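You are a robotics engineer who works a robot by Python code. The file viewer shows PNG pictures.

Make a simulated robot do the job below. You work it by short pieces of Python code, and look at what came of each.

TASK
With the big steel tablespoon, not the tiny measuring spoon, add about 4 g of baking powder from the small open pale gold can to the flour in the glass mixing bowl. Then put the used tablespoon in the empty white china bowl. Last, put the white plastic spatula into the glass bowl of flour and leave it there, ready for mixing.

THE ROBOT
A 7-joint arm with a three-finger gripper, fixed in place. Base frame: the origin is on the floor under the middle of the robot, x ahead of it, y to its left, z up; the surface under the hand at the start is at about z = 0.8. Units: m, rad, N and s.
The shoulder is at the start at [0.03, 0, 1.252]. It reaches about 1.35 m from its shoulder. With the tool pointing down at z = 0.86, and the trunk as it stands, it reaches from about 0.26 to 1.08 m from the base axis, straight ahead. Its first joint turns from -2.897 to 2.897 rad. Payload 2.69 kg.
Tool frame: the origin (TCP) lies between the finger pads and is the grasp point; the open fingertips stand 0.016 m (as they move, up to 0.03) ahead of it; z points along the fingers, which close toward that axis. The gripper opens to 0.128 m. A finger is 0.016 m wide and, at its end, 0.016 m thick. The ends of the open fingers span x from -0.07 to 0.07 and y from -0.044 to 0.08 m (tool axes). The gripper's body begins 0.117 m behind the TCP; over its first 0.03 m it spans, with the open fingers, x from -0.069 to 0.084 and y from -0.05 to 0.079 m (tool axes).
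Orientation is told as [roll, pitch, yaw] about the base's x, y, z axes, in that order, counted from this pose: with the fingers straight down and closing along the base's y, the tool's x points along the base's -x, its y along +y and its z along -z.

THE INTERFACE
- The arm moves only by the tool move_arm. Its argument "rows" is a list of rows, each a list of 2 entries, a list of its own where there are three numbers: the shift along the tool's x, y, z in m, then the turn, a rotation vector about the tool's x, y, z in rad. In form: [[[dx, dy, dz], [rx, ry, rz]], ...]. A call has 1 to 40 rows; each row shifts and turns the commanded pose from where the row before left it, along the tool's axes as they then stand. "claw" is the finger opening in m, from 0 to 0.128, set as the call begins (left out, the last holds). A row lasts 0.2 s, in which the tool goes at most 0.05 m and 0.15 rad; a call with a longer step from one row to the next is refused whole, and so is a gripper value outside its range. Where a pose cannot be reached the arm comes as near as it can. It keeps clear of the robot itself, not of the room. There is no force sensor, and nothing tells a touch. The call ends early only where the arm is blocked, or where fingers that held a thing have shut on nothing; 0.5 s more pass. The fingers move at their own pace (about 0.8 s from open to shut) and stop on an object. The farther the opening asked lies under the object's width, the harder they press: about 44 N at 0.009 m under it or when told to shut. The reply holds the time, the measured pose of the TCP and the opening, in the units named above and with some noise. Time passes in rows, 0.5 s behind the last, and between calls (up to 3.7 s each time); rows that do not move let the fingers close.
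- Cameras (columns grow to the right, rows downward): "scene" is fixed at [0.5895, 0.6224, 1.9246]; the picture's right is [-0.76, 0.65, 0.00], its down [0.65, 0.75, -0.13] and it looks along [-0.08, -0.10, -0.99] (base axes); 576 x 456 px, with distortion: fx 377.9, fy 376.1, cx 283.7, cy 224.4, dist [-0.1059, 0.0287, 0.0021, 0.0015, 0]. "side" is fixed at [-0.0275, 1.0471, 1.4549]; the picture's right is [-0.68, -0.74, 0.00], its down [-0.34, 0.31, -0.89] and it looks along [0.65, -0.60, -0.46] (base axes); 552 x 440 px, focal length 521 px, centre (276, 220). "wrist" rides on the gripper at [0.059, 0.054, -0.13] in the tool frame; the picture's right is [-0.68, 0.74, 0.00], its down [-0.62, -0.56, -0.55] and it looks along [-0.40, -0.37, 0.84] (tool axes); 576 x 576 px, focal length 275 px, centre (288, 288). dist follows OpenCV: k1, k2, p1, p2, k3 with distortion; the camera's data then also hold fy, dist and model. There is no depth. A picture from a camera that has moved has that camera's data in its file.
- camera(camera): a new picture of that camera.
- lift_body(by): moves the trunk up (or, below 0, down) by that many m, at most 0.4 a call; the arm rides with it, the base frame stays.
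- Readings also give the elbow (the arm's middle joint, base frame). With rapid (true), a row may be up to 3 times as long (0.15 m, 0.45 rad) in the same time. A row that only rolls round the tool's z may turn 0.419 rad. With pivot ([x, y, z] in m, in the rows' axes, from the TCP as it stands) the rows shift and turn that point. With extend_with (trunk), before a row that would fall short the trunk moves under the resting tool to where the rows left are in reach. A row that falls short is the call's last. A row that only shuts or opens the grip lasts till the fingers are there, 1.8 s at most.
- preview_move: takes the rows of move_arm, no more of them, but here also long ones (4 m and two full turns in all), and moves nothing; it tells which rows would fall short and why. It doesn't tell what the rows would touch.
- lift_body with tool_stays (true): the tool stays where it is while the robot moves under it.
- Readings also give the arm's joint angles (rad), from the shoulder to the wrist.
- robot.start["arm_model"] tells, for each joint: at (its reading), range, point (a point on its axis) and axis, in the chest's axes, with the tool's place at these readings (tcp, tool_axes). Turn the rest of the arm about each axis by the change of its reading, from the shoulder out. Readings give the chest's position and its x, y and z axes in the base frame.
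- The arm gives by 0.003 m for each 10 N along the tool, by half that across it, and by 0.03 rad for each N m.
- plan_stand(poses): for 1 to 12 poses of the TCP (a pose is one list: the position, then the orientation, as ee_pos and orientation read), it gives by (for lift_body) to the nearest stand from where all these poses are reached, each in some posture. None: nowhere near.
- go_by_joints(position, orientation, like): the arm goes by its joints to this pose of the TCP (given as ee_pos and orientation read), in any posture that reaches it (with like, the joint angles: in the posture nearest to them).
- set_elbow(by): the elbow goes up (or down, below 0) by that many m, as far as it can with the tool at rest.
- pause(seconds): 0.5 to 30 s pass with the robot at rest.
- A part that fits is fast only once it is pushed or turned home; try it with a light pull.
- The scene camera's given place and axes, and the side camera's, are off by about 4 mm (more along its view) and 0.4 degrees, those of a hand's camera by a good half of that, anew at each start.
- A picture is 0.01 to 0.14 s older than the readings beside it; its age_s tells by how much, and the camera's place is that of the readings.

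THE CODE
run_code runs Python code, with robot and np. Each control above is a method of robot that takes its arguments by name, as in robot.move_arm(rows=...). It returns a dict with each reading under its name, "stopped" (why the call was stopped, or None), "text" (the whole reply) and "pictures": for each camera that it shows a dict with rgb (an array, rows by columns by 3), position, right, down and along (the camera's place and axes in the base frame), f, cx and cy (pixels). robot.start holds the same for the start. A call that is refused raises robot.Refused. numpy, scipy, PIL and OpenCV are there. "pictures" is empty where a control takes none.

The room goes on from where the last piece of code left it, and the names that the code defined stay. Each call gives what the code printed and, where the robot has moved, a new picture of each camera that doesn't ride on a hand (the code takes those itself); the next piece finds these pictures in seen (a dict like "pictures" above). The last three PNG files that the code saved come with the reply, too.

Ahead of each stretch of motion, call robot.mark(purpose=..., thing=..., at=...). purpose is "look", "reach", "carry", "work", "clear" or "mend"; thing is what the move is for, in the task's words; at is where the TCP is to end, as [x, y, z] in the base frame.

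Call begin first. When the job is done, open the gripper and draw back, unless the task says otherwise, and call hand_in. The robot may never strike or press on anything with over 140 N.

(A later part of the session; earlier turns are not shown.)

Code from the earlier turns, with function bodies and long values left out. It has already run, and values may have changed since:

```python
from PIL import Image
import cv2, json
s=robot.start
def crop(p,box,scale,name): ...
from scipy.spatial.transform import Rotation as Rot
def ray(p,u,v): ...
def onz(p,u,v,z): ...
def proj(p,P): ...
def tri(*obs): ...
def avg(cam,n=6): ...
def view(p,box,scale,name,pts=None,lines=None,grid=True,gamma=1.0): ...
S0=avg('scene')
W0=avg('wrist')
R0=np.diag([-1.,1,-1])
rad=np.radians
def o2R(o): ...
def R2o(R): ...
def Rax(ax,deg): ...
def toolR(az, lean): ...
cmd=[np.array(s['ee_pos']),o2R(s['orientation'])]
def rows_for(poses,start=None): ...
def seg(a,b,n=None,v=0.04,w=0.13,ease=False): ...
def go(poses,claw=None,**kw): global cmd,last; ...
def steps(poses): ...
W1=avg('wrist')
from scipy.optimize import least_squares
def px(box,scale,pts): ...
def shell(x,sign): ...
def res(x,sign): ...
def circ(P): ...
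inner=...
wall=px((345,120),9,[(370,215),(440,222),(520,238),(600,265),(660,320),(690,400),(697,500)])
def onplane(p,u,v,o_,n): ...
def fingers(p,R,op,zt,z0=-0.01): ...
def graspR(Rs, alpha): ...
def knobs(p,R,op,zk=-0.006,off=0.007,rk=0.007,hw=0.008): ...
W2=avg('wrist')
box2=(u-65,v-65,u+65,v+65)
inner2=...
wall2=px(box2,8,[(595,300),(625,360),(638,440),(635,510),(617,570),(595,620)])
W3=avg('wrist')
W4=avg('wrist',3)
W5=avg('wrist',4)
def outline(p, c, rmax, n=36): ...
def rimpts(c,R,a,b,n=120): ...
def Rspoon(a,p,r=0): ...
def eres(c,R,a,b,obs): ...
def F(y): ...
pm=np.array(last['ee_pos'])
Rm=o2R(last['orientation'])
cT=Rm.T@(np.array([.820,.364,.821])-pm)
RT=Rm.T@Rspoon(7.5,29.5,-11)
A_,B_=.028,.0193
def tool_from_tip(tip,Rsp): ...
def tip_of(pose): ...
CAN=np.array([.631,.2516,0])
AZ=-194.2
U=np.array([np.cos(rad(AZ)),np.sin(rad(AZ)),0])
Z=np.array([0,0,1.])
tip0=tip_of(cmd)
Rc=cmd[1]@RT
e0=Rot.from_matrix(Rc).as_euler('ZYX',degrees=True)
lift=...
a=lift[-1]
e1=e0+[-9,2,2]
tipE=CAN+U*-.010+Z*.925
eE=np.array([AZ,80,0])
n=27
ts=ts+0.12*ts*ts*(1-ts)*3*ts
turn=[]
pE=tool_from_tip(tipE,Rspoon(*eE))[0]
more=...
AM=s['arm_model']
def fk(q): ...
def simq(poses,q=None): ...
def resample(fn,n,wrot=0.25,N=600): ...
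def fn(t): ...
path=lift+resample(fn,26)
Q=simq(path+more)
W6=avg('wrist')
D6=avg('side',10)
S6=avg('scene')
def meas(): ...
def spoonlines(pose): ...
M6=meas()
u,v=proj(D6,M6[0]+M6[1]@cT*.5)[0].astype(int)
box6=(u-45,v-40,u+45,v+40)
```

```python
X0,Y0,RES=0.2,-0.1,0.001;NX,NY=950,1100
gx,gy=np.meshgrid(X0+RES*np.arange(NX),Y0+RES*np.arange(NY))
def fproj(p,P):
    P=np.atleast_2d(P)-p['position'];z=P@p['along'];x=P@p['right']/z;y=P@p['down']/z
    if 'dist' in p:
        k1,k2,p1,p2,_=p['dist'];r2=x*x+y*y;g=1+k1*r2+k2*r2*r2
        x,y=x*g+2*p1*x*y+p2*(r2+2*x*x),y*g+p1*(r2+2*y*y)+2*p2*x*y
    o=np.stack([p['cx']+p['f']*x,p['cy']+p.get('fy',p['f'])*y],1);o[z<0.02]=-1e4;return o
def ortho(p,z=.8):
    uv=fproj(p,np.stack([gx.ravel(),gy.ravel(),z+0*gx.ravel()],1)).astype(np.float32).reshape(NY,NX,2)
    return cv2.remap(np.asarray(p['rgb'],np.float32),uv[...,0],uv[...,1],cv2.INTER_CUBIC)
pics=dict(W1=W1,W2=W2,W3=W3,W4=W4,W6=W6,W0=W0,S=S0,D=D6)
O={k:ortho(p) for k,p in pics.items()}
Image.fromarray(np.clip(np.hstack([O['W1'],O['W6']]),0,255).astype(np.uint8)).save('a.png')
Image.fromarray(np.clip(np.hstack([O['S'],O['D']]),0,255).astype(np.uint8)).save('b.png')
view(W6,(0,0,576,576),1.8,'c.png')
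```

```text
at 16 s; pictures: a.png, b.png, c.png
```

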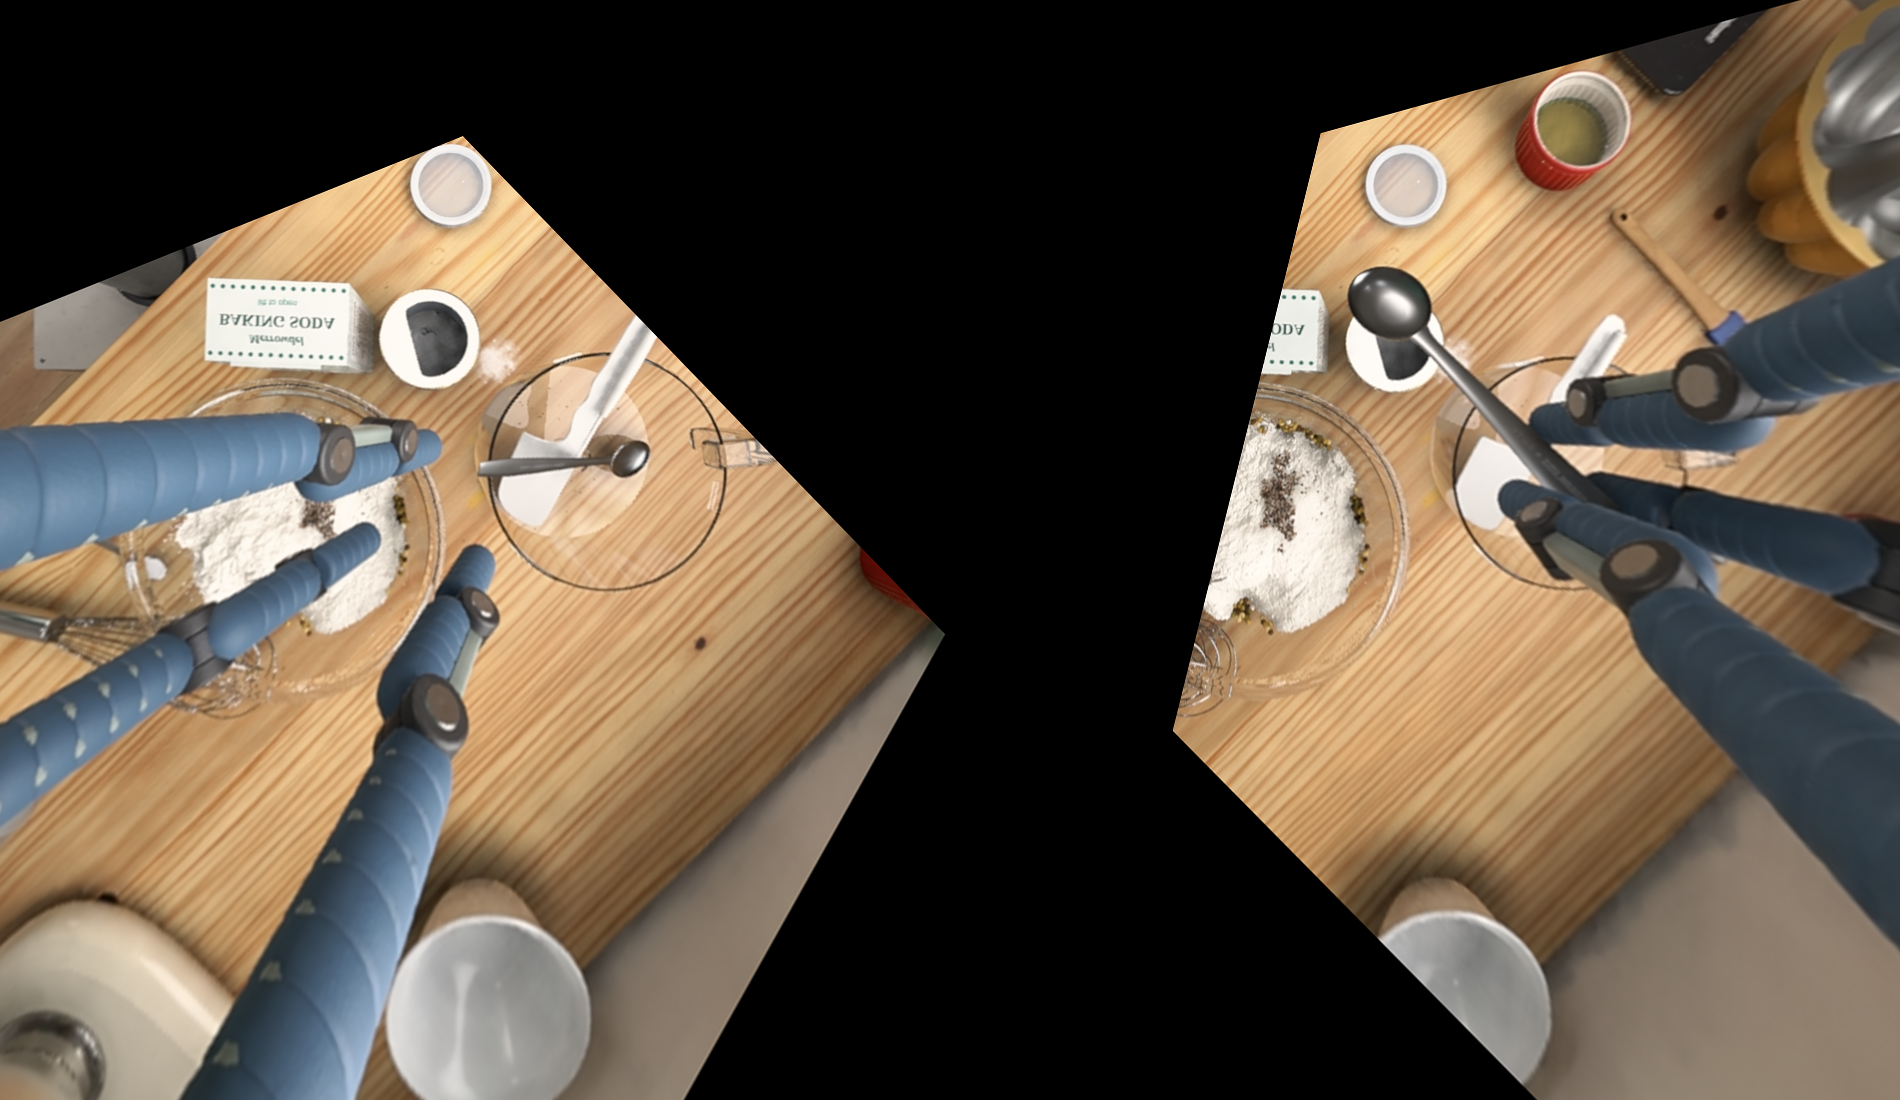

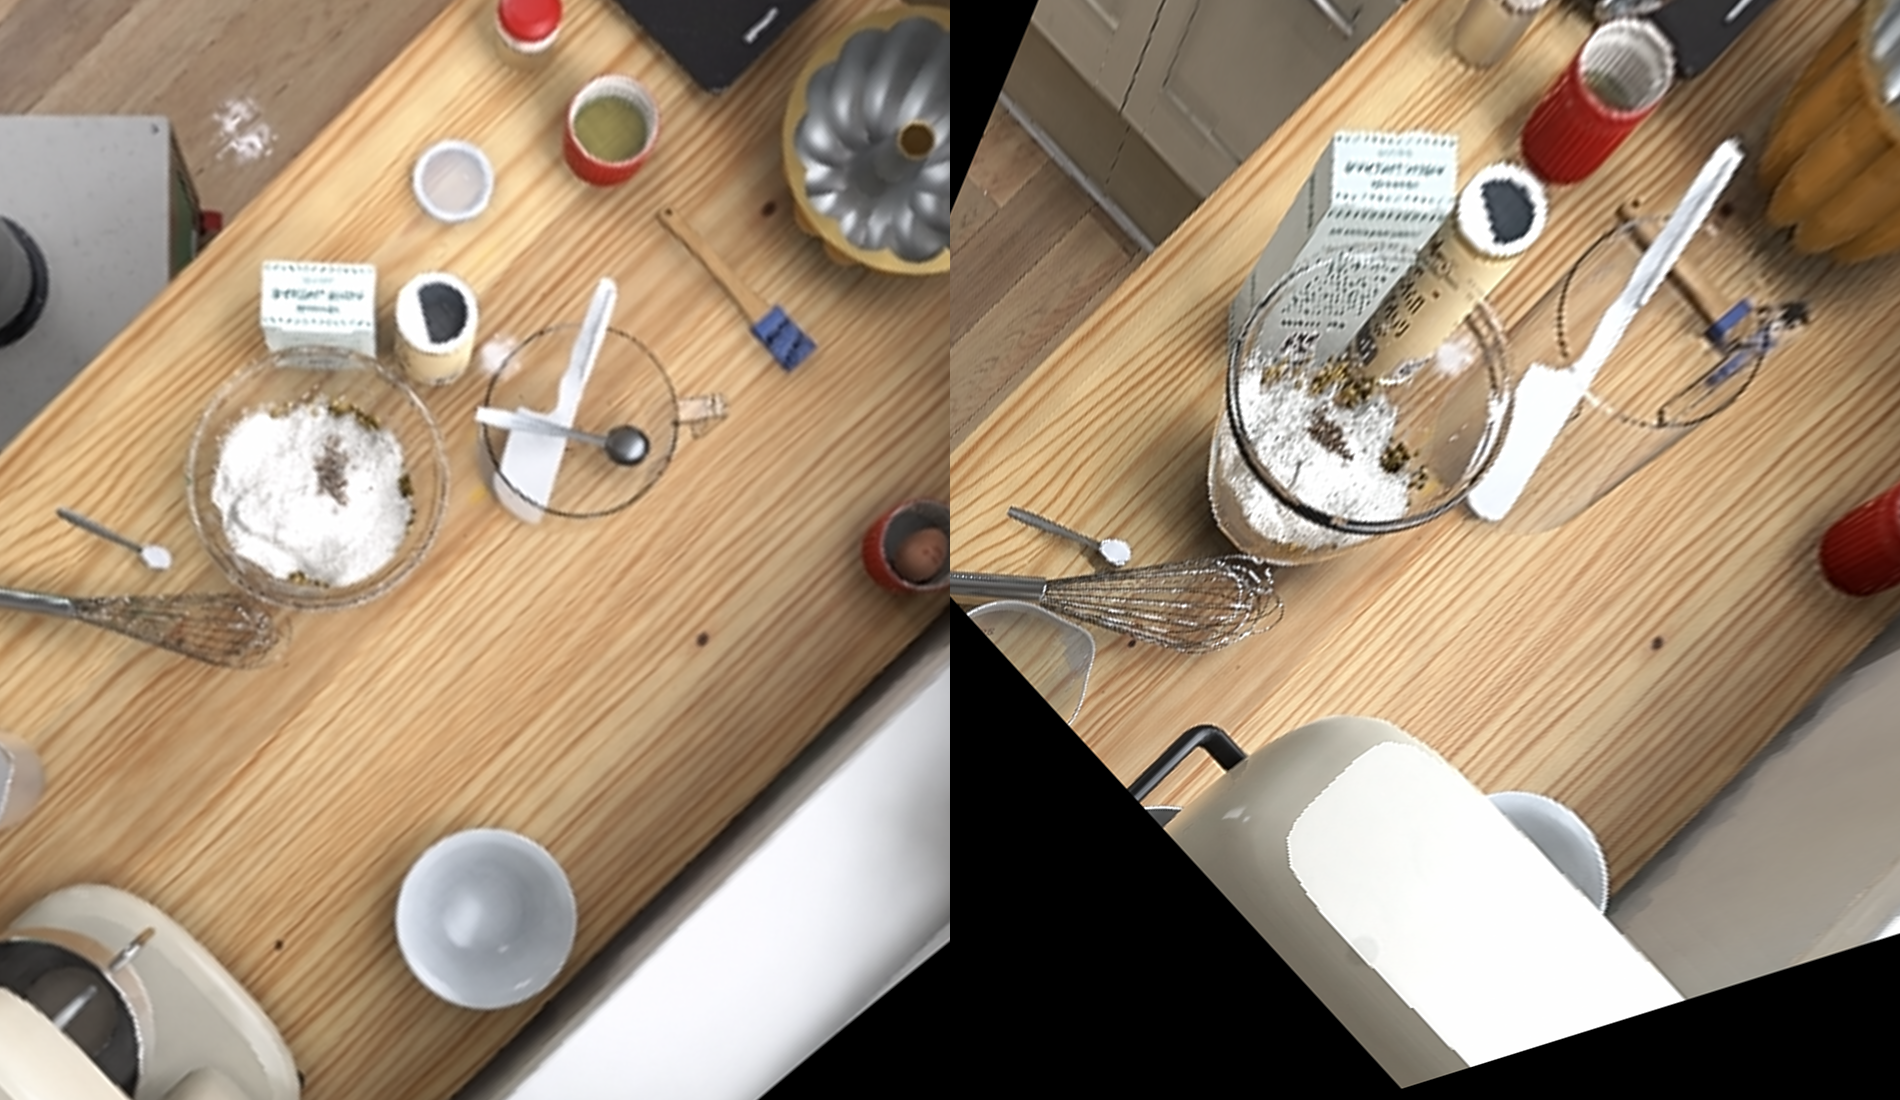

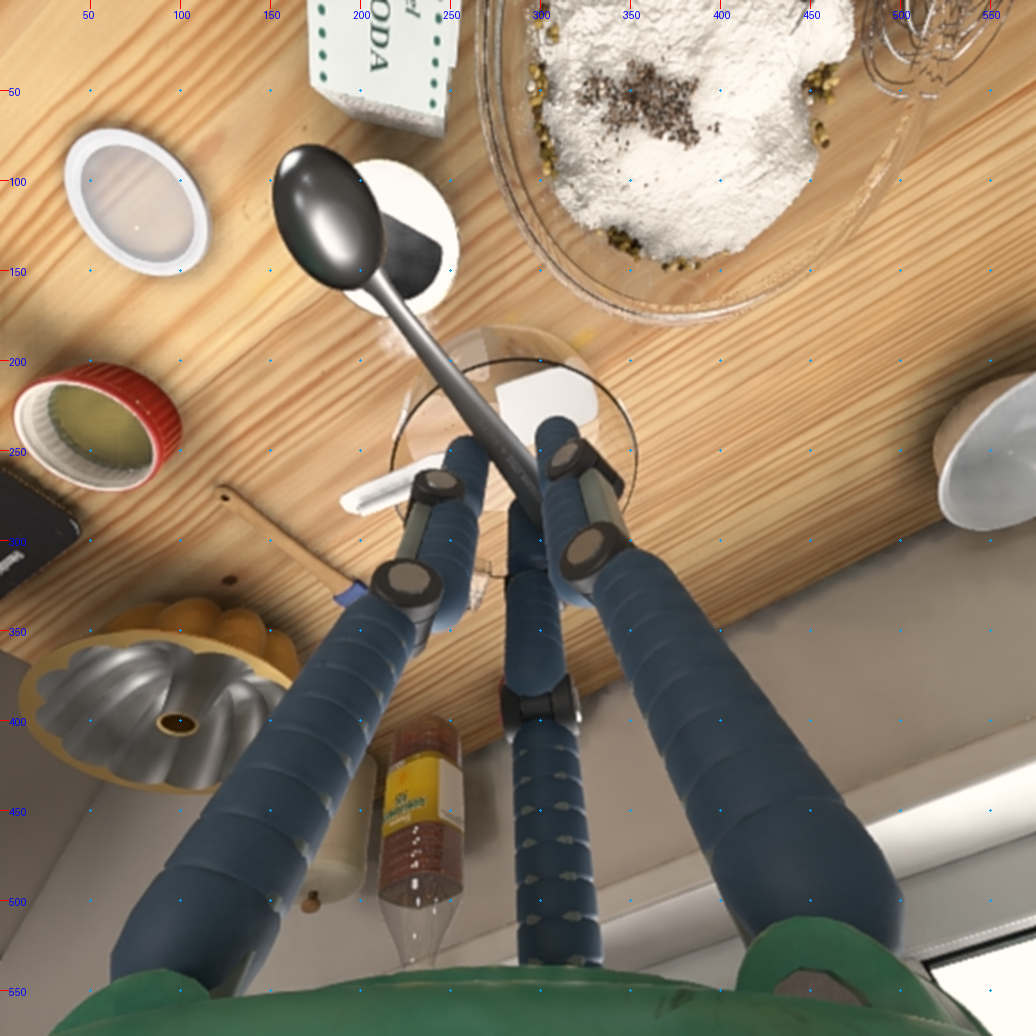

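```python
import itertools
from scipy.ndimage import gaussian_filter as gf, minimum_filter, map_coordinates as mc
def prep(o,sg):
    hsv=cv2.cvtColor(np.clip(o,0,255).astype(np.uint8),cv2.COLOR_RGB2HSV).astype(int)
    m=(hsv[...,0]>=8)&(hsv[...,0]<=24)&(hsv[...,1]>65)&(hsv[...,1]<170)&(hsv[...,2]>125)
    d=(gx*.707+gy*.707); m&=(d>.41)&(d<1.1)
    for c,r in (((.52,.39),.17),((.78,.35),.13),((.63,.25),.075),((1.12,.05),.16),((.68,.84),.12),((.3,.9),.17),((.38,.52),.1)): m&=np.hypot(gx-c[0],gy-c[1])>r
    g=np.log(np.clip(o[...,1]+o[...,2],5,None));mf=m.astype(float)
    h=gf(g*mf,sg)/(gf(mf,sg)+1e-6)-gf(g*mf,9)/(gf(mf,9)+1e-6)
    return h,minimum_filter(m,57)
def match(a,b,step=36):
    (ha,ma),(hb,mb)=a,b;out=[];yy,xx=np.mgrid[-22:23,-22:23].astype(float)
    for y in range(40,NY-40,step):
        for x in range(40,NX-40,step):
            if not(ma[y,x] and mb[y,x]):continue
            T=ha[y-22:y+23,x-22:x+23];T=(T-T.mean())/T.std()
            r=cv2.matchTemplate(hb[y-28:y+29,x-28:x+29].astype(np.float32),T.astype(np.float32),cv2.TM_CCOEFF_NORMED)
            j,i=np.unravel_index(r.argmax(),r.shape);d=np.array([i-6.,j-6.])
            Gy,Gx=np.gradient(T);J=np.c_[Gx.ravel(),Gy.ravel()];H=J.T@J
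            for k in range(8):
                I=mc(hb,[yy+y+d[1],xx+x+d[0]],order=1);I=(I-I.mean())/I.std()
                d-=np.linalg.solve(H+np.eye(2)*.002*np.trace(H),J.T@(I-T).ravel())
            if (I*T).mean()>.88 and np.abs(d).max()<12:
                w,V=np.linalg.eigh(H);Wt=(V*np.sqrt(w/w.max())*[.5,1]).T
                out.append((np.array([X0+RES*x,Y0+RES*y,.8]),np.array([X0+RES*(x+d[0]),Y0+RES*(y+d[1]),.8]),Wt))
    return out
def corr(p,e):
    q=dict(p);C=np.stack([p['right'],p['down'],p['along']],1);u_,_,v_=np.linalg.svd(C);C=u_@v_
    q['position']=p['position']+C@e[:3];C=C@Rot.from_rotvec(e[3:]).as_matrix()
    q['right'],q['down'],q['along']=C.T;return q
def camdirs(p,P):
    C=np.stack([p['right'],p['down'],p['along']],1);return (P-p['position'])@C
def hit(p,d,z):
    C=np.stack([p['right'],p['down'],p['along']],1);w=d@C.T;return (p['position']+w*((z-p['position'][2])/w[:,2:3]))[:,:2]
PP={};MM={}
def bundle(pics):
    keys=list(pics)
    for k in keys:
        if k not in PP:
            o=ortho(pics[k]);PP[k]=(prep(o,1.2),prep(o,2.2 if k[0]=='W' else 1.5))
    for a_,b_ in itertools.combinations(keys,2):
        if (a_,b_) in MM: continue
        i=0 if a_[0]==b_[0]=='W' else 1
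        m=match(PP[a_][i],PP[b_][i])
        MM[a_,b_]=None if not m else (camdirs(pics[a_],np.array([x[0] for x in m])),camdirs(pics[b_],np.array([x[1] for x in m])),np.array([x[2] for x in m]))
    wk=[k for k in keys if k[0]=='W']
    sg=np.r_[.005,[.002]*3,[.004]*3,[.004,.004,.008],[.007]*3,[.004,.004,.008],[.007]*3,np.tile([.0003]*3+[.0008]*3,len(wk))]
    def cams(y):
        x=y*sg;c={'S':corr(pics['S'],x[7:13]),'D':corr(pics['D'],x[13:19])}
        for i,k in enumerate(wk): c[k]=corr(pics[k],x[1:7]+x[19+6*i:25+6*i])
        return c,.8+x[0]
    def F(y):
        c,z=cams(y);r=[]
        for (a_,b_),m in MM.items():
            if m is None or a_ not in c or b_ not in c: continue
            e=np.einsum('nij,nj->ni',m[2],hit(c[a_],m[0],z)-hit(c[b_],m[1],z)).ravel()/(.0002 if a_[0]==b_[0]=='W' else .0003)
            r.append(np.sign(e)*np.sqrt(np.log1p(e*e)))
        return np.concatenate(r+[y])
    f=least_squares(F,np.zeros(len(sg)));x=f.x*sg;sd=np.sqrt(np.diag(np.linalg.inv(f.jac.T@f.jac)))*sg
    print('n',len(f.fun),'cost',f.cost,'from',.5*(F(0*sg)**2).sum())
    print('z',x[0],sd[0]);print('W',x[1:7].round(4),sd[1:7].round(4));print('S',x[7:13].round(4));print('D',x[13:19].round(4));print(x[19:].reshape(-1,6).round(4))
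    return x,cams(f.x)[0]
xb,C=bundle(pics)
eW,eS,eD=xb[1:7],xb[7:13],xb[13:19]
```

```text
n 1477 cost 81.95440052903444 from 1511.2347067030523
z 0.0007836148075928555 0.0009611890255309013
W [-0.0004 -0.0005 -0.0023  0.0021  0.0006 -0.002 ] [0.0003 0.0005 0.0009 0.0004 0.0005 0.0008]
S [-0.0007  0.0037 -0.0046  0.001   0.0035 -0.0001]
D [-0.0007  0.0012  0.0006 -0.0007  0.0025  0.003 ]
[[ 0.0001 -0.0001  0.0002 -0.0007 -0.0008  0.0009]
 [-0.0001 -0.0001  0.0007  0.0003 -0.0001 -0.0018]
 [-0.0005 -0.0001 -0.0004  0.0015 -0.0003 -0.    ]
 [ 0.0003 -0.0001  0.0005  0.0001  0.001  -0.0003]
 [ 0.0001  0.0001 -0.001  -0.0004  0.0004  0.0005]
 [ 0.0001  0.0003 -0.     -0.0006 -0.0002  0.0007]]
at 16 s; pictures: none, as the robot has not moved
```

```python
def edge(p,curve,sign=1,w=3,minmag=8):
    g=np.asarray(p['rgb'],float).mean(2);uv=fproj(p,curve)[:-1];c=uv.mean(0);out=[]
    T=np.roll(uv,-1,0)-np.roll(uv,1,0);Nn=np.c_[T[:,1],-T[:,0]];Nn/=np.linalg.norm(Nn,axis=1)[:,None];Nn*=np.sign(((uv-c)*Nn).sum(1))[:,None]
    r=np.arange(-w-2,w+2.01,.1)
    for q,n_ in zip(uv,Nn):
        v=mc(g,[q[1]+r*n_[1],q[0]+r*n_[0]],order=1);d=sign*gf(v,6,order=1)*10;i=d[20:-20].argmax()+20
        if d[i]>minmag and 20<i<len(r)-21: out.append(q+r[i]*n_)
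    return np.array(out)
def pdist(p,o,c,R,a,b):
    # distance in the rim plane, scaled to pixels
    Cm=np.stack([p['right'],p['down'],p['along']],1)
    d=np.array([ray(p,*q)[1] for q in o]);t=((c-p['position'])@R[:,2])/(d@R[:,2]);L=(p['position']+d*t[:,None]-c)@R
    th=np.arctan2(L[:,1]/b,L[:,0]/a)
    f=lambda th:fproj(p,np.c_[a*np.cos(th),b*np.sin(th),0*th]@R.T+c)
    q=f(th);T=f(th+.01)-f(th-.01);T/=np.linalg.norm(T,axis=1)[:,None]
    return (o-q)[:,0]*T[:,1]-(o-q)[:,1]*T[:,0]
I3=np.eye(3)
# can opening
in6=px((100,50),3.5,[(510,320),(506,348),(494,375),(474,397),(448,408)])
def F(x): return np.concatenate([pdist(C[k],o,x[:3],I3,x[3],x[3]) for k,o in (('W1',inner[1:]),('W2',inner2[1:]),('W6',in6))]+[pdist(C['D'],px((220,185),7,[(742,297),(770,272),(830,260),(885,273),(765,322)]),x[:3],I3,x[3],x[3])])
f=least_squares(F,[.631,.2516,.898,.028],x_scale=.001);print('can',f.x.round(4),f.cost);xc=f.x
ch=np.array([onz(C['W1'],*q,xc[2]) for q in px((345,120),9,[(280,695),(735,508)])]+[onz(C['W2'],*q,xc[2]) for q in px(box2,8,[(350,713),(770,560)])]+[onz(C['W6'],*q,xc[2]) for q in px((100,50),3.5,[(398,238),(500,296)])])
print(((ch-xc[:3])@U).round(4))
# static spoon
x=np.r_[.8194,.3544,.821,3.5,29,-13,.028,.0193]
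for it in range(3):
    obs=[(C[k],edge(C[k],rimpts(x[:3],Rspoon(*x[3:6]),x[6],x[7],60),w=6 if it==0 else 3,minmag=14)) for k in ('W1','W2','W3','W4')]
    f=least_squares(lambda x:np.concatenate([pdist(p,o,x[:3],Rspoon(*x[3:6]),x[6],x[7]) for p,o in obs]),x,x_scale=[.001]*3+[1]*3+[.001]*2,loss='cauchy',f_scale=.3);x=f.x;print(x.round(4),f.cost,[len(o) for p,o in obs])
xs=x
view(C['W4'],(140,50,260,180),8,'a.png',lines=[rimpts(x[:3],Rspoon(*x[3:6]),x[6],x[7])])
view(C['W1'],(200,75,260,135),14,'b.png',lines=[rimpts(x[:3],Rspoon(*x[3:6]),x[6],x[7])])
```

```text
can [0.6325 0.2503 0.8967 0.0283] 1.6069304357952874
[0.0131 0.0131 0.0125 0.0126 0.013  0.0123]
[  0.8229   0.3545   0.8215   4.4472  33.2068 -16.0239   0.0294   0.0194] 6.4127160922009345 [58, 59, 59, 45]
[  0.8229   0.3544   0.8215   4.3178  33.0333 -15.9473   0.0293   0.0193] 5.457401357507383 [59, 58, 59, 59]
[  0.8229   0.3544   0.8215   4.4437  33.0557 -16.0469   0.0293   0.0194] 5.555481806686862 [59, 59, 59, 59]
at 16 s; pictures: a.png, b.png
```

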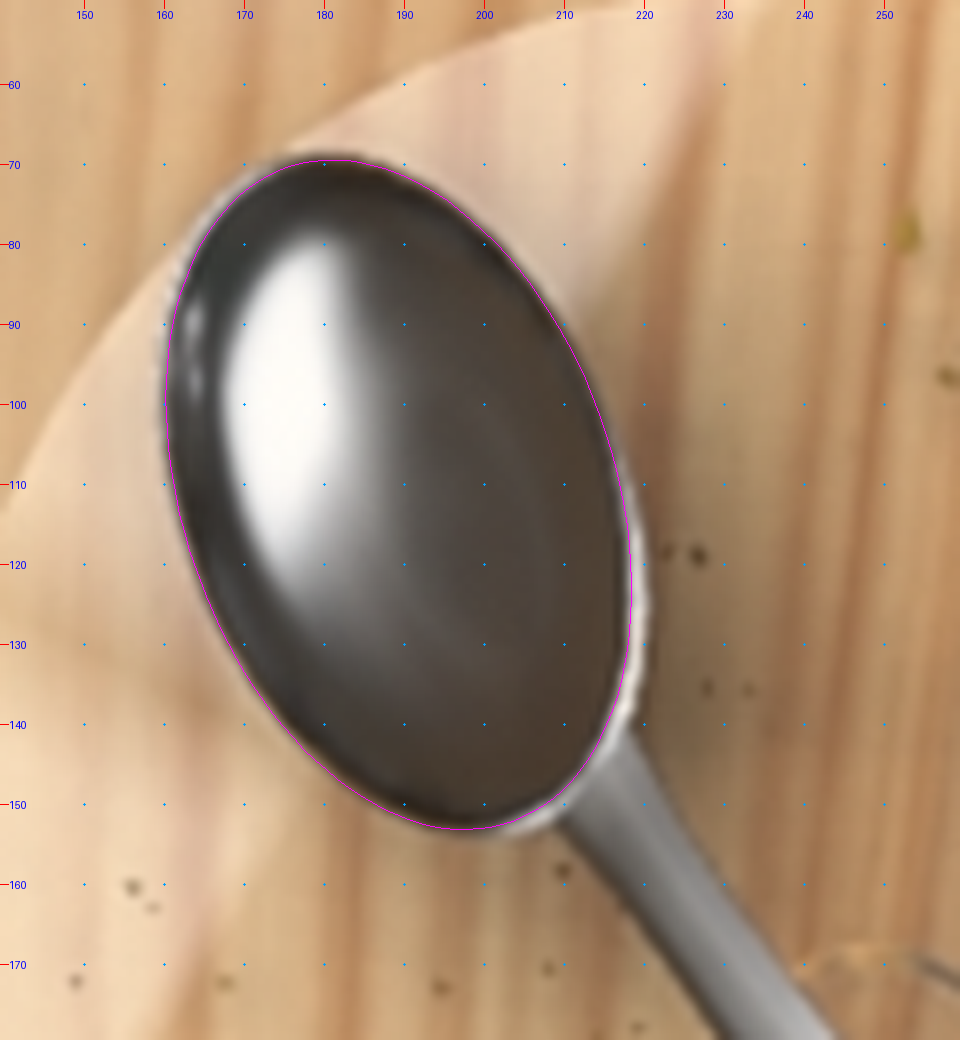

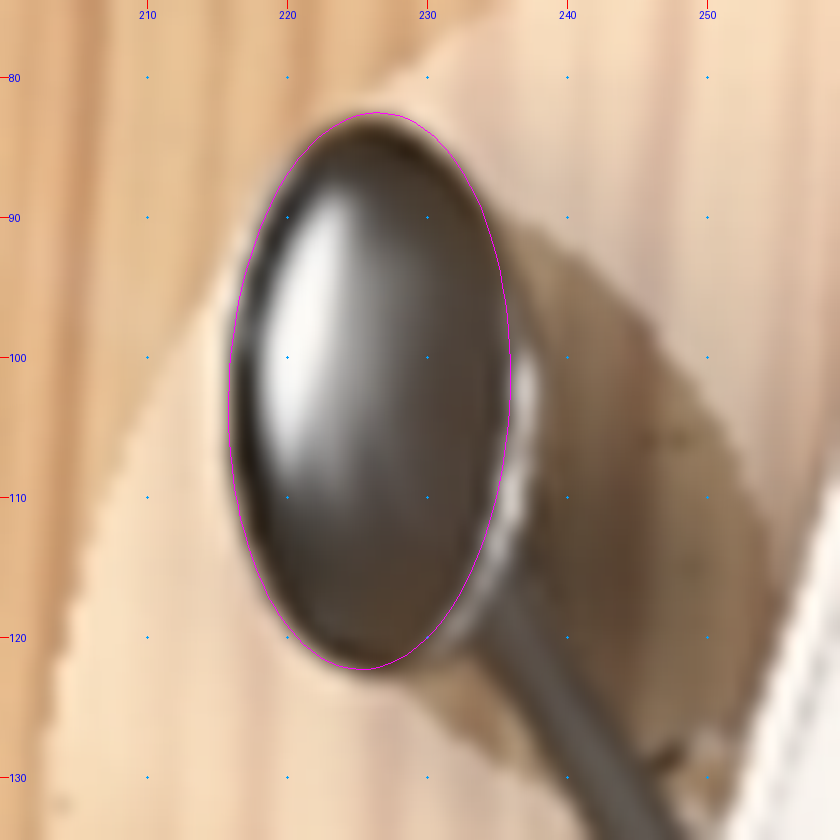

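```python
A_,B_=.0297,.0197
cD=corr(D6,eD);cS=corr(S6,eS);cW=C['W6']
# tool pose from the averaged wrist camera pose
camT=np.array([(W['position']-m[0])@m[1] for W,m in ((W5,(pm,Rm)),(W6,M6))]);print(camT)
camR=[m[1].T@np.stack([W['right'],W['down'],W['along']],1) for W,m in ((W5,(pm,Rm)),(W6,M6))]
x=np.r_[M6[0]+M6[1]@(cT+[-.007,0,0]),Rot.from_matrix(M6[1]@RT).as_euler('ZYX',degrees=True)]
hmid=px((100,50),3.5,[(376,367),(470,483),(612,668)])
def lined(p,q,a,b):
    A,B=fproj(p,np.array([a,b]));T=(B-A)/np.linalg.norm(B-A);return (q-A)[:,0]*T[1]-(q-A)[:,1]*T[0]
hD=px(box6,11,[(30,163),(200,282),(455,450),(565,522)])
for it in range(3):
    R=Rspoon(*x[3:6]);o=edge(cW,rimpts(x[:3],R,A_,B_,60),w=6 if it==0 else 2,minmag=14)
    def F(x):
        R=Rspoon(*x[3:6]);nk=x[:3]-R[:,0]*A_;en=x[:3]+R@[-.18,0,-.003]
        return np.r_[pdist(cW,o,x[:3],R,A_,B_),lined(cW,hmid,nk,en),3*lined(cD,hD,nk,en),3*(fproj(cD,x[:3]+R[:,0]*A_)[0]-px(box6,11,[(835,712)])[0])]
    f=least_squares(F,x,x_scale=[.001]*3+[1]*3,loss='soft_l1',f_scale=.5);x=f.x;print(x.round(4),f.cost,f.fun[-9:].round(1))
cT=M6[1].T@(x[:3]-M6[0]);RT=M6[1].T@Rspoon(*x[3:6]);print(cT,RT)
view(cW,(100,50,400,350),3.5,'a.png',lines=spoonlines(M6)+[rimpts(xc[:3],I3,xc[3],xc[3])])
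view(cD,box6,11,'b.png',lines=spoonlines(M6)+fingers(*M6,.022,.025,.025))
view(cS,(150,145,210,205),14,'c.png',lines=spoonlines(M6)+[rimpts(xc[:3],I3,xc[3],xc[3])])
print('lump',tri((C['W1'],404.5,173.3),(C['W2'],408,191.2)),tri((C['W1'],412.4,153),(C['W2'],416.7,169.6)))
for z in (.83,.827,.824):
    print(z,[np.linalg.norm(np.array([onz(C[k],*q,z) for q in w_])[:,:2]-xc[:2],axis=1).round(4) for k,w_ in (('W1',wall),('W2',wall2))])
```

```text
[[ 0.0611949   0.05354601 -0.13062909]
 [ 0.05682151  0.05361593 -0.13050348]]
[   0.6196    0.2363    0.995  -124.5558   38.1871   -2.8737] 25.74505302680634 [ 0.1  0.4 -0.9 -0.   0.6 -0.8 -1.5 -3.1  0.2]
[   0.6191    0.2359    0.9949 -124.6073   38.0423   -3.4441] 5.009932404792317 [-0.1  0.2 -1.1 -0.2  0.6 -0.6 -1.2 -2.   0.2]
[   0.619     0.2359    0.9951 -124.6447   37.943    -3.6887] 5.553516570706687 [-0.1  0.2 -1.1 -0.4  0.5 -0.5 -1.  -1.9 -0. ]
[ 0.10057696 -0.00060592  0.07386785] [[ 0.83738216 -0.0462294   0.54465948]
 [-0.05460369 -0.99850778 -0.00080098]
 [ 0.54388376 -0.02906969 -0.83865691]]
lump (array([0.6256, 0.2334, 0.8281]), [0.0, 0.0]) (array([0.6388, 0.2156, 0.8244]), [0.0002, 0.0002])
0.83 [array([0.036 , 0.0345, 0.0343, 0.0358, 0.0366, 0.036 , 0.0357]), array([0.036 , 0.0356, 0.035 , 0.0351, 0.035 , 0.0354])]
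0.827 [array([0.0365, 0.035 , 0.0349, 0.0365, 0.0372, 0.0366, 0.0363]), array([0.0368, 0.0365, 0.036 , 0.0362, 0.0361, 0.0365])]
0.824 [array([0.0369, 0.0355, 0.0354, 0.0371, 0.0379, 0.0373, 0.0369]), array([0.0376, 0.0374, 0.037 , 0.0373, 0.0372, 0.0376])]
at 16 s; pictures: a.png, b.png, c.png
```

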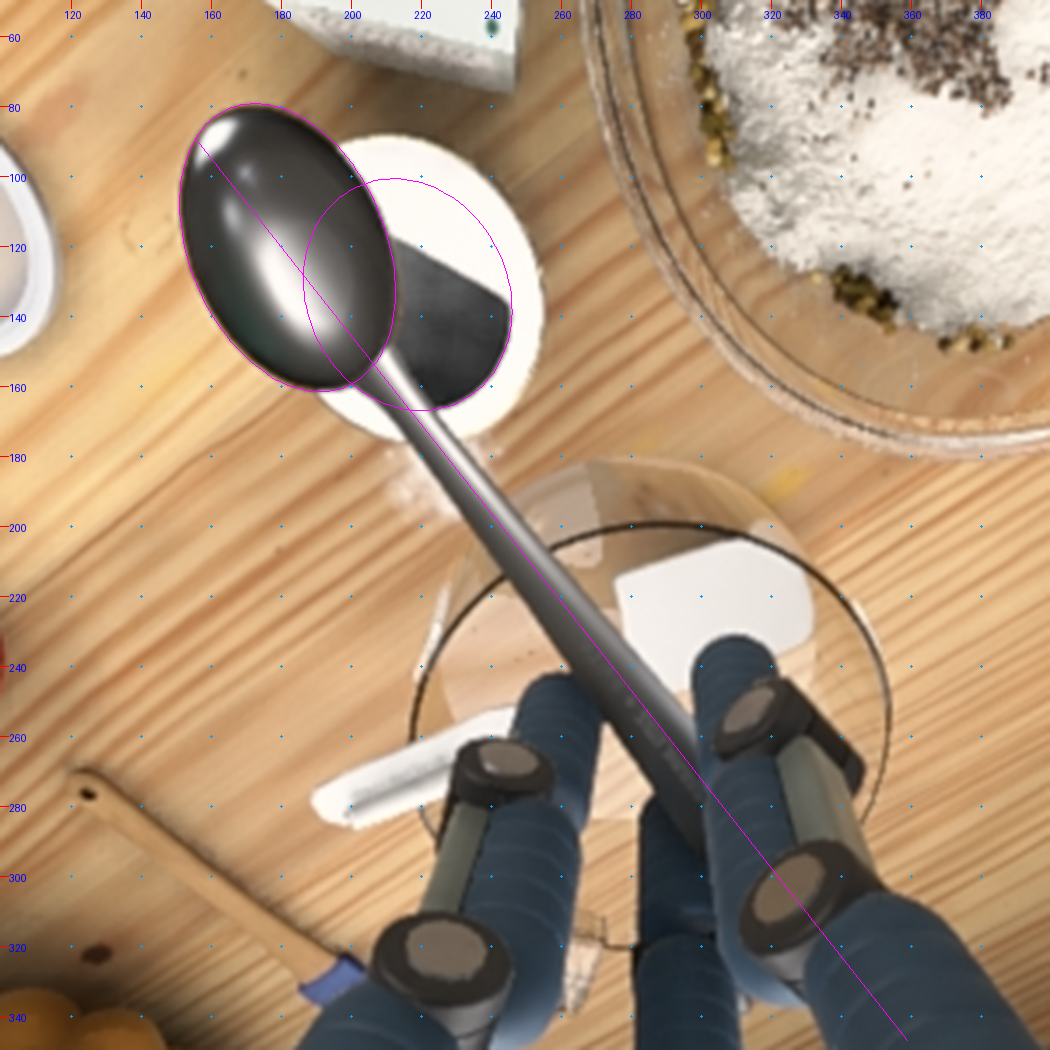

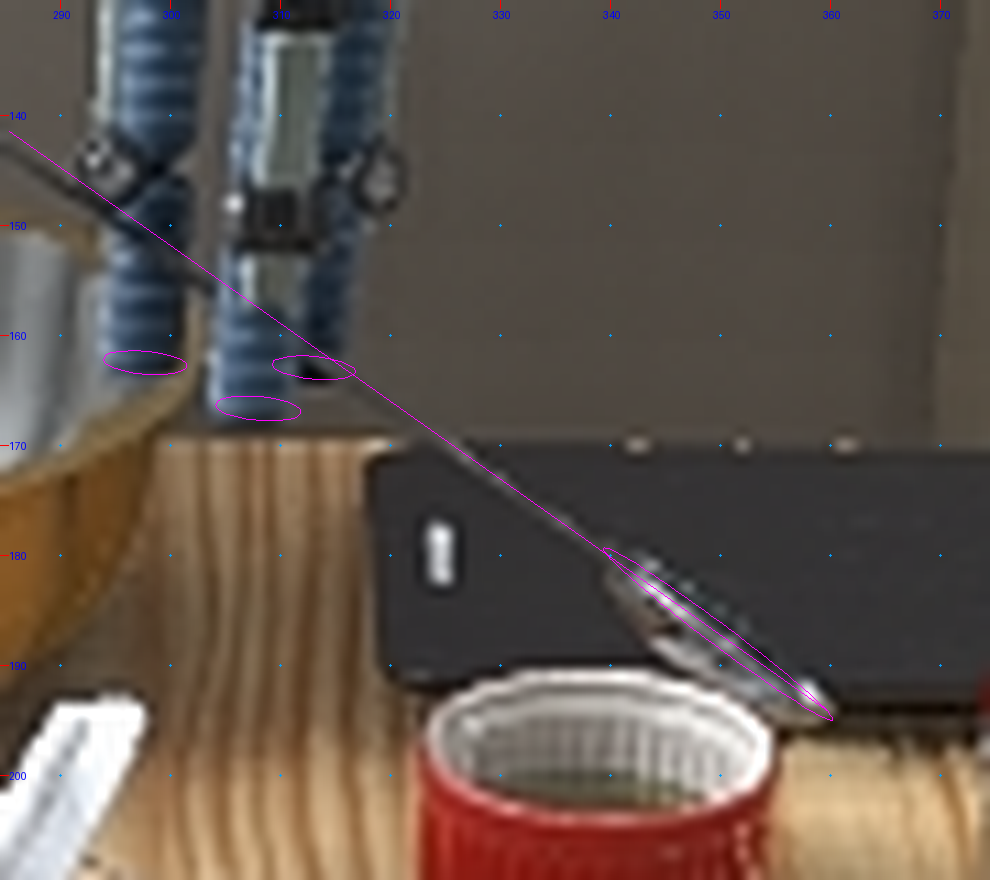

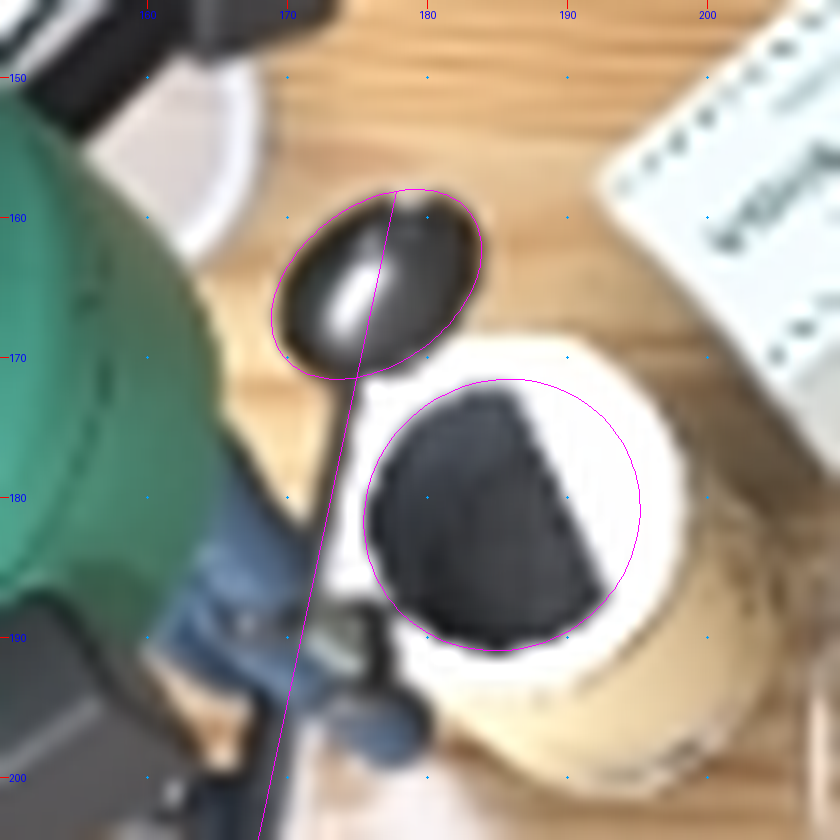

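```python
from scipy.interpolate import PchipInterpolator as PC
camT0=np.array([.0588,.0539,-.1302])
cR=[R0.T@np.stack([W0['right'],W0['down'],W0['along']],1)]+camR+[o2R(o).T@np.stack([W['right'],W['down'],W['along']],1) for W,o in ((W1,[0.001,0.35,-3.077]),(W2,[0.08,0.23,-3.03]),(W3,[0.193,0.022,-2.963]),(W4,[0.193,0.024,-2.963]))]
camR0=Rot.from_matrix(np.array(cR)).mean().as_matrix()
def toolpose(W):
    R=Rot.from_matrix(np.stack([W['right'],W['down'],W['along']],1)).as_matrix()@camR0.T;return (W['position']-R@camT0,R)
T6=toolpose(W6);print(T6[0]-cmd[0],Rot.from_matrix(T6[1]@cmd[1].T).as_rotvec())
cT=T6[1].T@(x[:3]-T6[0]);RT=T6[1].T@Rspoon(*x[3:6]);print(cT)
CAN=np.r_[xc[:2],0];ZT=xc[2];V_=np.cross(Z,U)
th=np.linspace(0,2*np.pi,48,endpoint=False)
SP=np.concatenate([np.c_[A_*np.cos(ph)*np.cos(th),B_*np.cos(ph)*np.sin(th),-.009*np.sin(ph)+0*th] for ph in np.linspace(0,1.5,8)]+
   [np.array([[-xx,sg*np.interp(xx,[.03,.07,.13,.18],[.004,.004,.0075,.005]),np.interp(xx,[.03,.18],[0,-.005])+dz] for xx in np.arange(.03,.18,.002)]) for sg,dz in ((1,0),(-1,0),(0,-.0015),(0,.0015))])
def spoonpts(pose): return (SP@RT.T+cT)@pose[1].T+pose[0]
edgeP=np.array([CAN+Z*z+U*min(.0128,.028*np.cos(t))+V_*.028*np.sin(t) for t in np.linspace(0,2*np.pi,240) for z in (ZT,ZT-.003)])
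from scipy.spatial import cKDTree
def clear(pose):
    P=spoonpts(pose);ins=P[P[:,2]<ZT]
    F=np.concatenate(fingers(*pose,.022,.027,.027))
    return np.array([cKDTree(edgeP).query(P)[0].min(),.036-np.linalg.norm((ins-CAN)[:,:2],axis=1).max() if len(ins) else 1,P[:,2].min(),F[:,2].min()]).round(4)
def canpose(u,z,p,v=0,r=0): return tool_from_tip(CAN+U*u+V_*v+Z*z,Rspoon(AZ,p,r))
def canpath(keys):
    k=np.array(keys,float);t=np.cumsum(k[:,0]);f=PC(t,k[:,1:]);return [canpose(*f(i)) for i in np.arange(1,t[-1]+.5)]
kin=[(0,-.004,.915,72),(4,-.002,.872,77),(4,0,.834,77)]
ksc=[(0,0,.834,77),(4,.005,.816,73),(4,.018,.8095,65.5),(4,.031,.811,59),(4,.0325,.828,52.3),(4,.032,.85,42.5)]
kout=[(0,.032,.85,42.5),(3,.03,.868,38),(4,.014,.885,36),(4,-.007,.9,35),(4,-.02,.918,26),(4,-.02,.94,10)]
for k in (kin,ksc,kout):
    for q in canpath(k): print(((tip_of(q)-CAN)@U).round(4),clear(q))
    print()
a0=tuple(cmd);ea=Rot.from_matrix(cmd[1]@RT).as_euler('ZYX',degrees=True);eE=np.array([AZ,72,0]);pE=canpose(*kin[0][1:])[0]
def fn(t):
    ta=1-(1-t)**1.6; tp=t**1.7
    return (a0[0]+(pE-a0[0])*t+Z*0.012*4*t*(1-t),Rspoon(*(ea+(eE-ea)*np.array([ta,tp,ta])))@RT.T)
path=resample(fn,13);Q=simq(path)
for q,j in zip(path,Q): print(tip_of(q).round(3),j.round(2))
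print(steps(path),robot.preview_move(rows=rows_for(path+canpath(kin)[::2]+canpath(ksc)[::2]+canpath(kout)[::2]))['text'])
```

```text
[ 0.0008972   0.00142052 -0.00120967] [ 0.00051249  0.00371728 -0.00023876]
[ 0.10237384 -0.00041079  0.07418651]
-0.0035 [0.0178 1.     0.9038 1.0183]
-0.003 [0.013  0.0254 0.8929 1.0084]
-0.0025 [0.0088 0.0176 0.8823 0.9984]
-0.002 [0.0066 0.0148 0.872  0.9884]
-0.0015 [0.0061 0.014  0.8621 0.9784]
-0.001 [0.0068 0.0143 0.8524 0.9688]
-0.0005 [0.009  0.0145 0.843  0.9594]
0.0 [0.0114 0.0147 0.834  0.9504]

0.0006 [0.0096 0.0148 0.8283 0.9443]
0.0017 [0.0081 0.0151 0.8232 0.9387]
0.0033 [0.0067 0.0154 0.819  0.9338]
0.005 [0.0056 0.0143 0.816  0.93  ]
0.0074 [0.0046 0.0132 0.8136 0.9266]
0.0108 [0.0038 0.0122 0.8115 0.923 ]
0.0145 [0.0033 0.012  0.81   0.9198]
0.018 [0.003  0.0119 0.8093 0.9176]
0.0217 [0.0034 0.0121 0.8094 0.9161]
0.0258 [0.0042 0.0101 0.8096 0.9148]
0.0292 [0.0045 0.0068 0.81   0.9136]
0.031 [0.0035 0.005  0.8106 0.9124]
0.0316 [0.0025 0.0044 0.8127 0.9127]
0.0321 [0.0024 0.0039 0.8169 0.9152]
0.0324 [0.003  0.0036 0.8222 0.9184]
0.0325 [0.0033 0.0035 0.8274 0.9212]
0.0325 [0.0032 0.0035 0.8323 0.9234]
0.0324 [0.0033 0.0036 0.8376 0.9254]
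0.0323 [0.0036 0.0037 0.8432 0.9272]
0.032 [0.0041 0.004  0.849  0.929 ]

0.0317 [0.0065 0.0043 0.8555 0.9325]
0.031 [0.009  0.005  0.8614 0.936 ]
0.03 [0.0094 0.006  0.8667 0.9396]
0.0277 [0.0077 0.0083 0.8714 0.9432]
0.0237 [0.0069 0.0123 0.8756 0.9465]
0.0188 [0.0067 0.0164 0.8796 0.9498]
0.014 [0.0064 0.0167 0.8836 0.9532]
0.0089 [0.0062 0.0178 0.8874 0.9565]
0.0032 [0.0057 0.0195 0.891  0.9598]
-0.0023 [0.0057 0.0212 0.8946 0.9631]
-0.007 [0.0068 1.     0.8985 0.9664]
-0.0113 [0.0087 1.     0.9026 0.9686]
-0.0155 [0.0113 1.     0.9068 0.9679]
-0.0187 [0.0147 1.     0.9112 0.9652]
-0.02 [0.019  1.     0.9157 0.962 ]
-0.02 [0.0237 1.     0.9204 0.9582]
-0.02 [0.0286 1.     0.9253 0.9529]
-0.02 [0.0336 1.     0.9301 0.9464]
-0.02 [0.0385 1.     0.9349 0.9388]

[0.595 0.22  0.979] [-0.4   0.33  0.4   1.62  0.16  0.74 -0.56]
[0.587 0.226 0.979] [-0.4   0.32  0.41  1.64  0.16  0.71 -0.45]
[0.581 0.232 0.979] [-0.39  0.3   0.41  1.66  0.15  0.68 -0.34]
[0.576 0.239 0.977] [-0.39  0.28  0.42  1.68  0.14  0.63 -0.22]
[0.574 0.247 0.974] [-0.39  0.26  0.43  1.71  0.11  0.58 -0.09]
[0.574 0.253 0.971] [-0.4   0.24  0.43  1.74  0.07  0.53  0.05]
[0.576 0.26  0.966] [-0.4   0.22  0.45  1.76  0.    0.47  0.22]
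[0.581 0.264 0.96 ] [-0.41  0.19  0.46  1.79 -0.11  0.41  0.43]
[0.588 0.267 0.954] [-0.43  0.16  0.5   1.8  -0.29  0.35  0.7 ]
[0.597 0.268 0.946] [-0.45  0.11  0.59  1.78 -0.54  0.33  1.04]
[0.608 0.265 0.936] [-0.47  0.01  0.75  1.72 -0.82  0.34  1.4 ]
[0.621 0.259 0.926] [-0.5  -0.1   0.95  1.63 -1.07  0.39  1.7 ]
[0.636 0.249 0.915] [-0.52 -0.22  1.14  1.54 -1.29  0.45  1.95]
(13, np.float64(0.01006825022965492), np.float64(0.1149011247414303)) every row is in reach
at 16 s; pictures: scene, side
```

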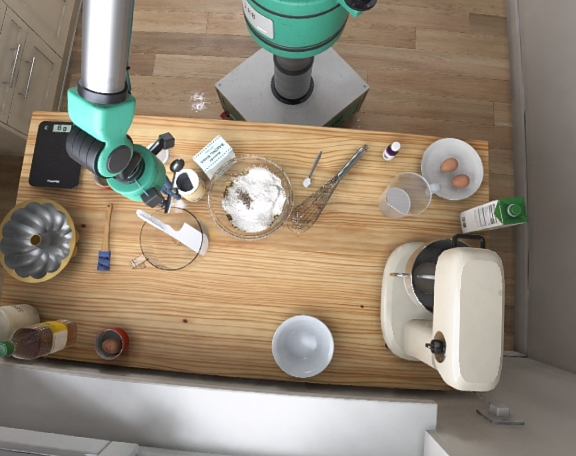

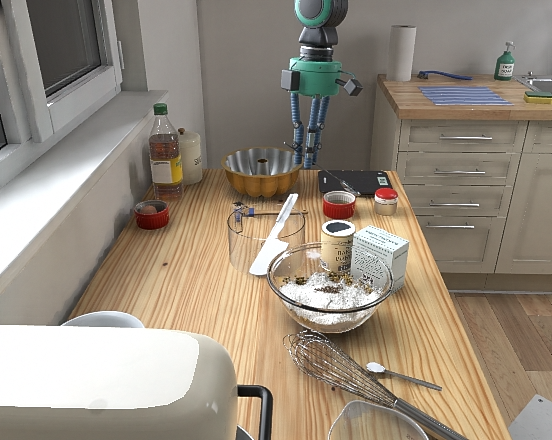

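```python
robot.mark(purpose='carry',thing='big steel tablespoon',at=pE.tolist())
go(path)
def state(W):
    T=toolpose(W);t=tip_of(T)-CAN;tc=tip_of(cmd)-CAN
    print('tip u,v,z',np.round([t@U,t@V_,t[2]],4),'cmd',np.round([tc@U,tc@V_,tc[2]],4),Rot.from_matrix(T[1]@RT).as_euler('ZYX',degrees=True).round(1),clear(T));return T
def look(n=5,gamma=0.8):
    W=avg('wrist',n);D=avg('side',n);T=state(W)
    view(corr(W,eW),(90,10,330,250),4.2,'a.png',lines=spoonlines(T)+[edgeP[::2]],gamma=gamma)
    view(corr(D,eD),(290,160,400,280),8,'b.png',lines=spoonlines(T)+[edgeP[::2]])
    return W,D,T
W7,D7,T7=look()
```

```text
time: 19.3
ee_pos: [0.6747, 0.233, 1.065]
orientation: [0.066, -0.676, -0.308]
opening: 0.0221
joint angles: [-0.517, -0.199, 1.117, 1.552, -1.302, 0.443, 1.957]
elbow: [0.1971, 0.0929, 1.6529]
joints allow a turn about the tool's z of: [1.396, -5.411]
trunk travel left (down, up): [-0.199, 0.151]
chest position: [0.0018, -0.0009, 1.2519]
chest axes: [[1.0, 0.0003, 0.0], [-0.0003, 1.0, -0.0001], [0.0, 0.0001, 1.0]]
stopped None err [-0.0009  0.0004 -0.0001] [-0.     0.002 -0.001]
tip u,v,z [-0.0023 -0.0013  0.9157] cmd [-0.004  0.     0.915] [165.6  71.8  -0.1] [0.0243 1.     0.9157 1.0289]
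at 19 s; pictures: scene, side, a.png, b.png
```

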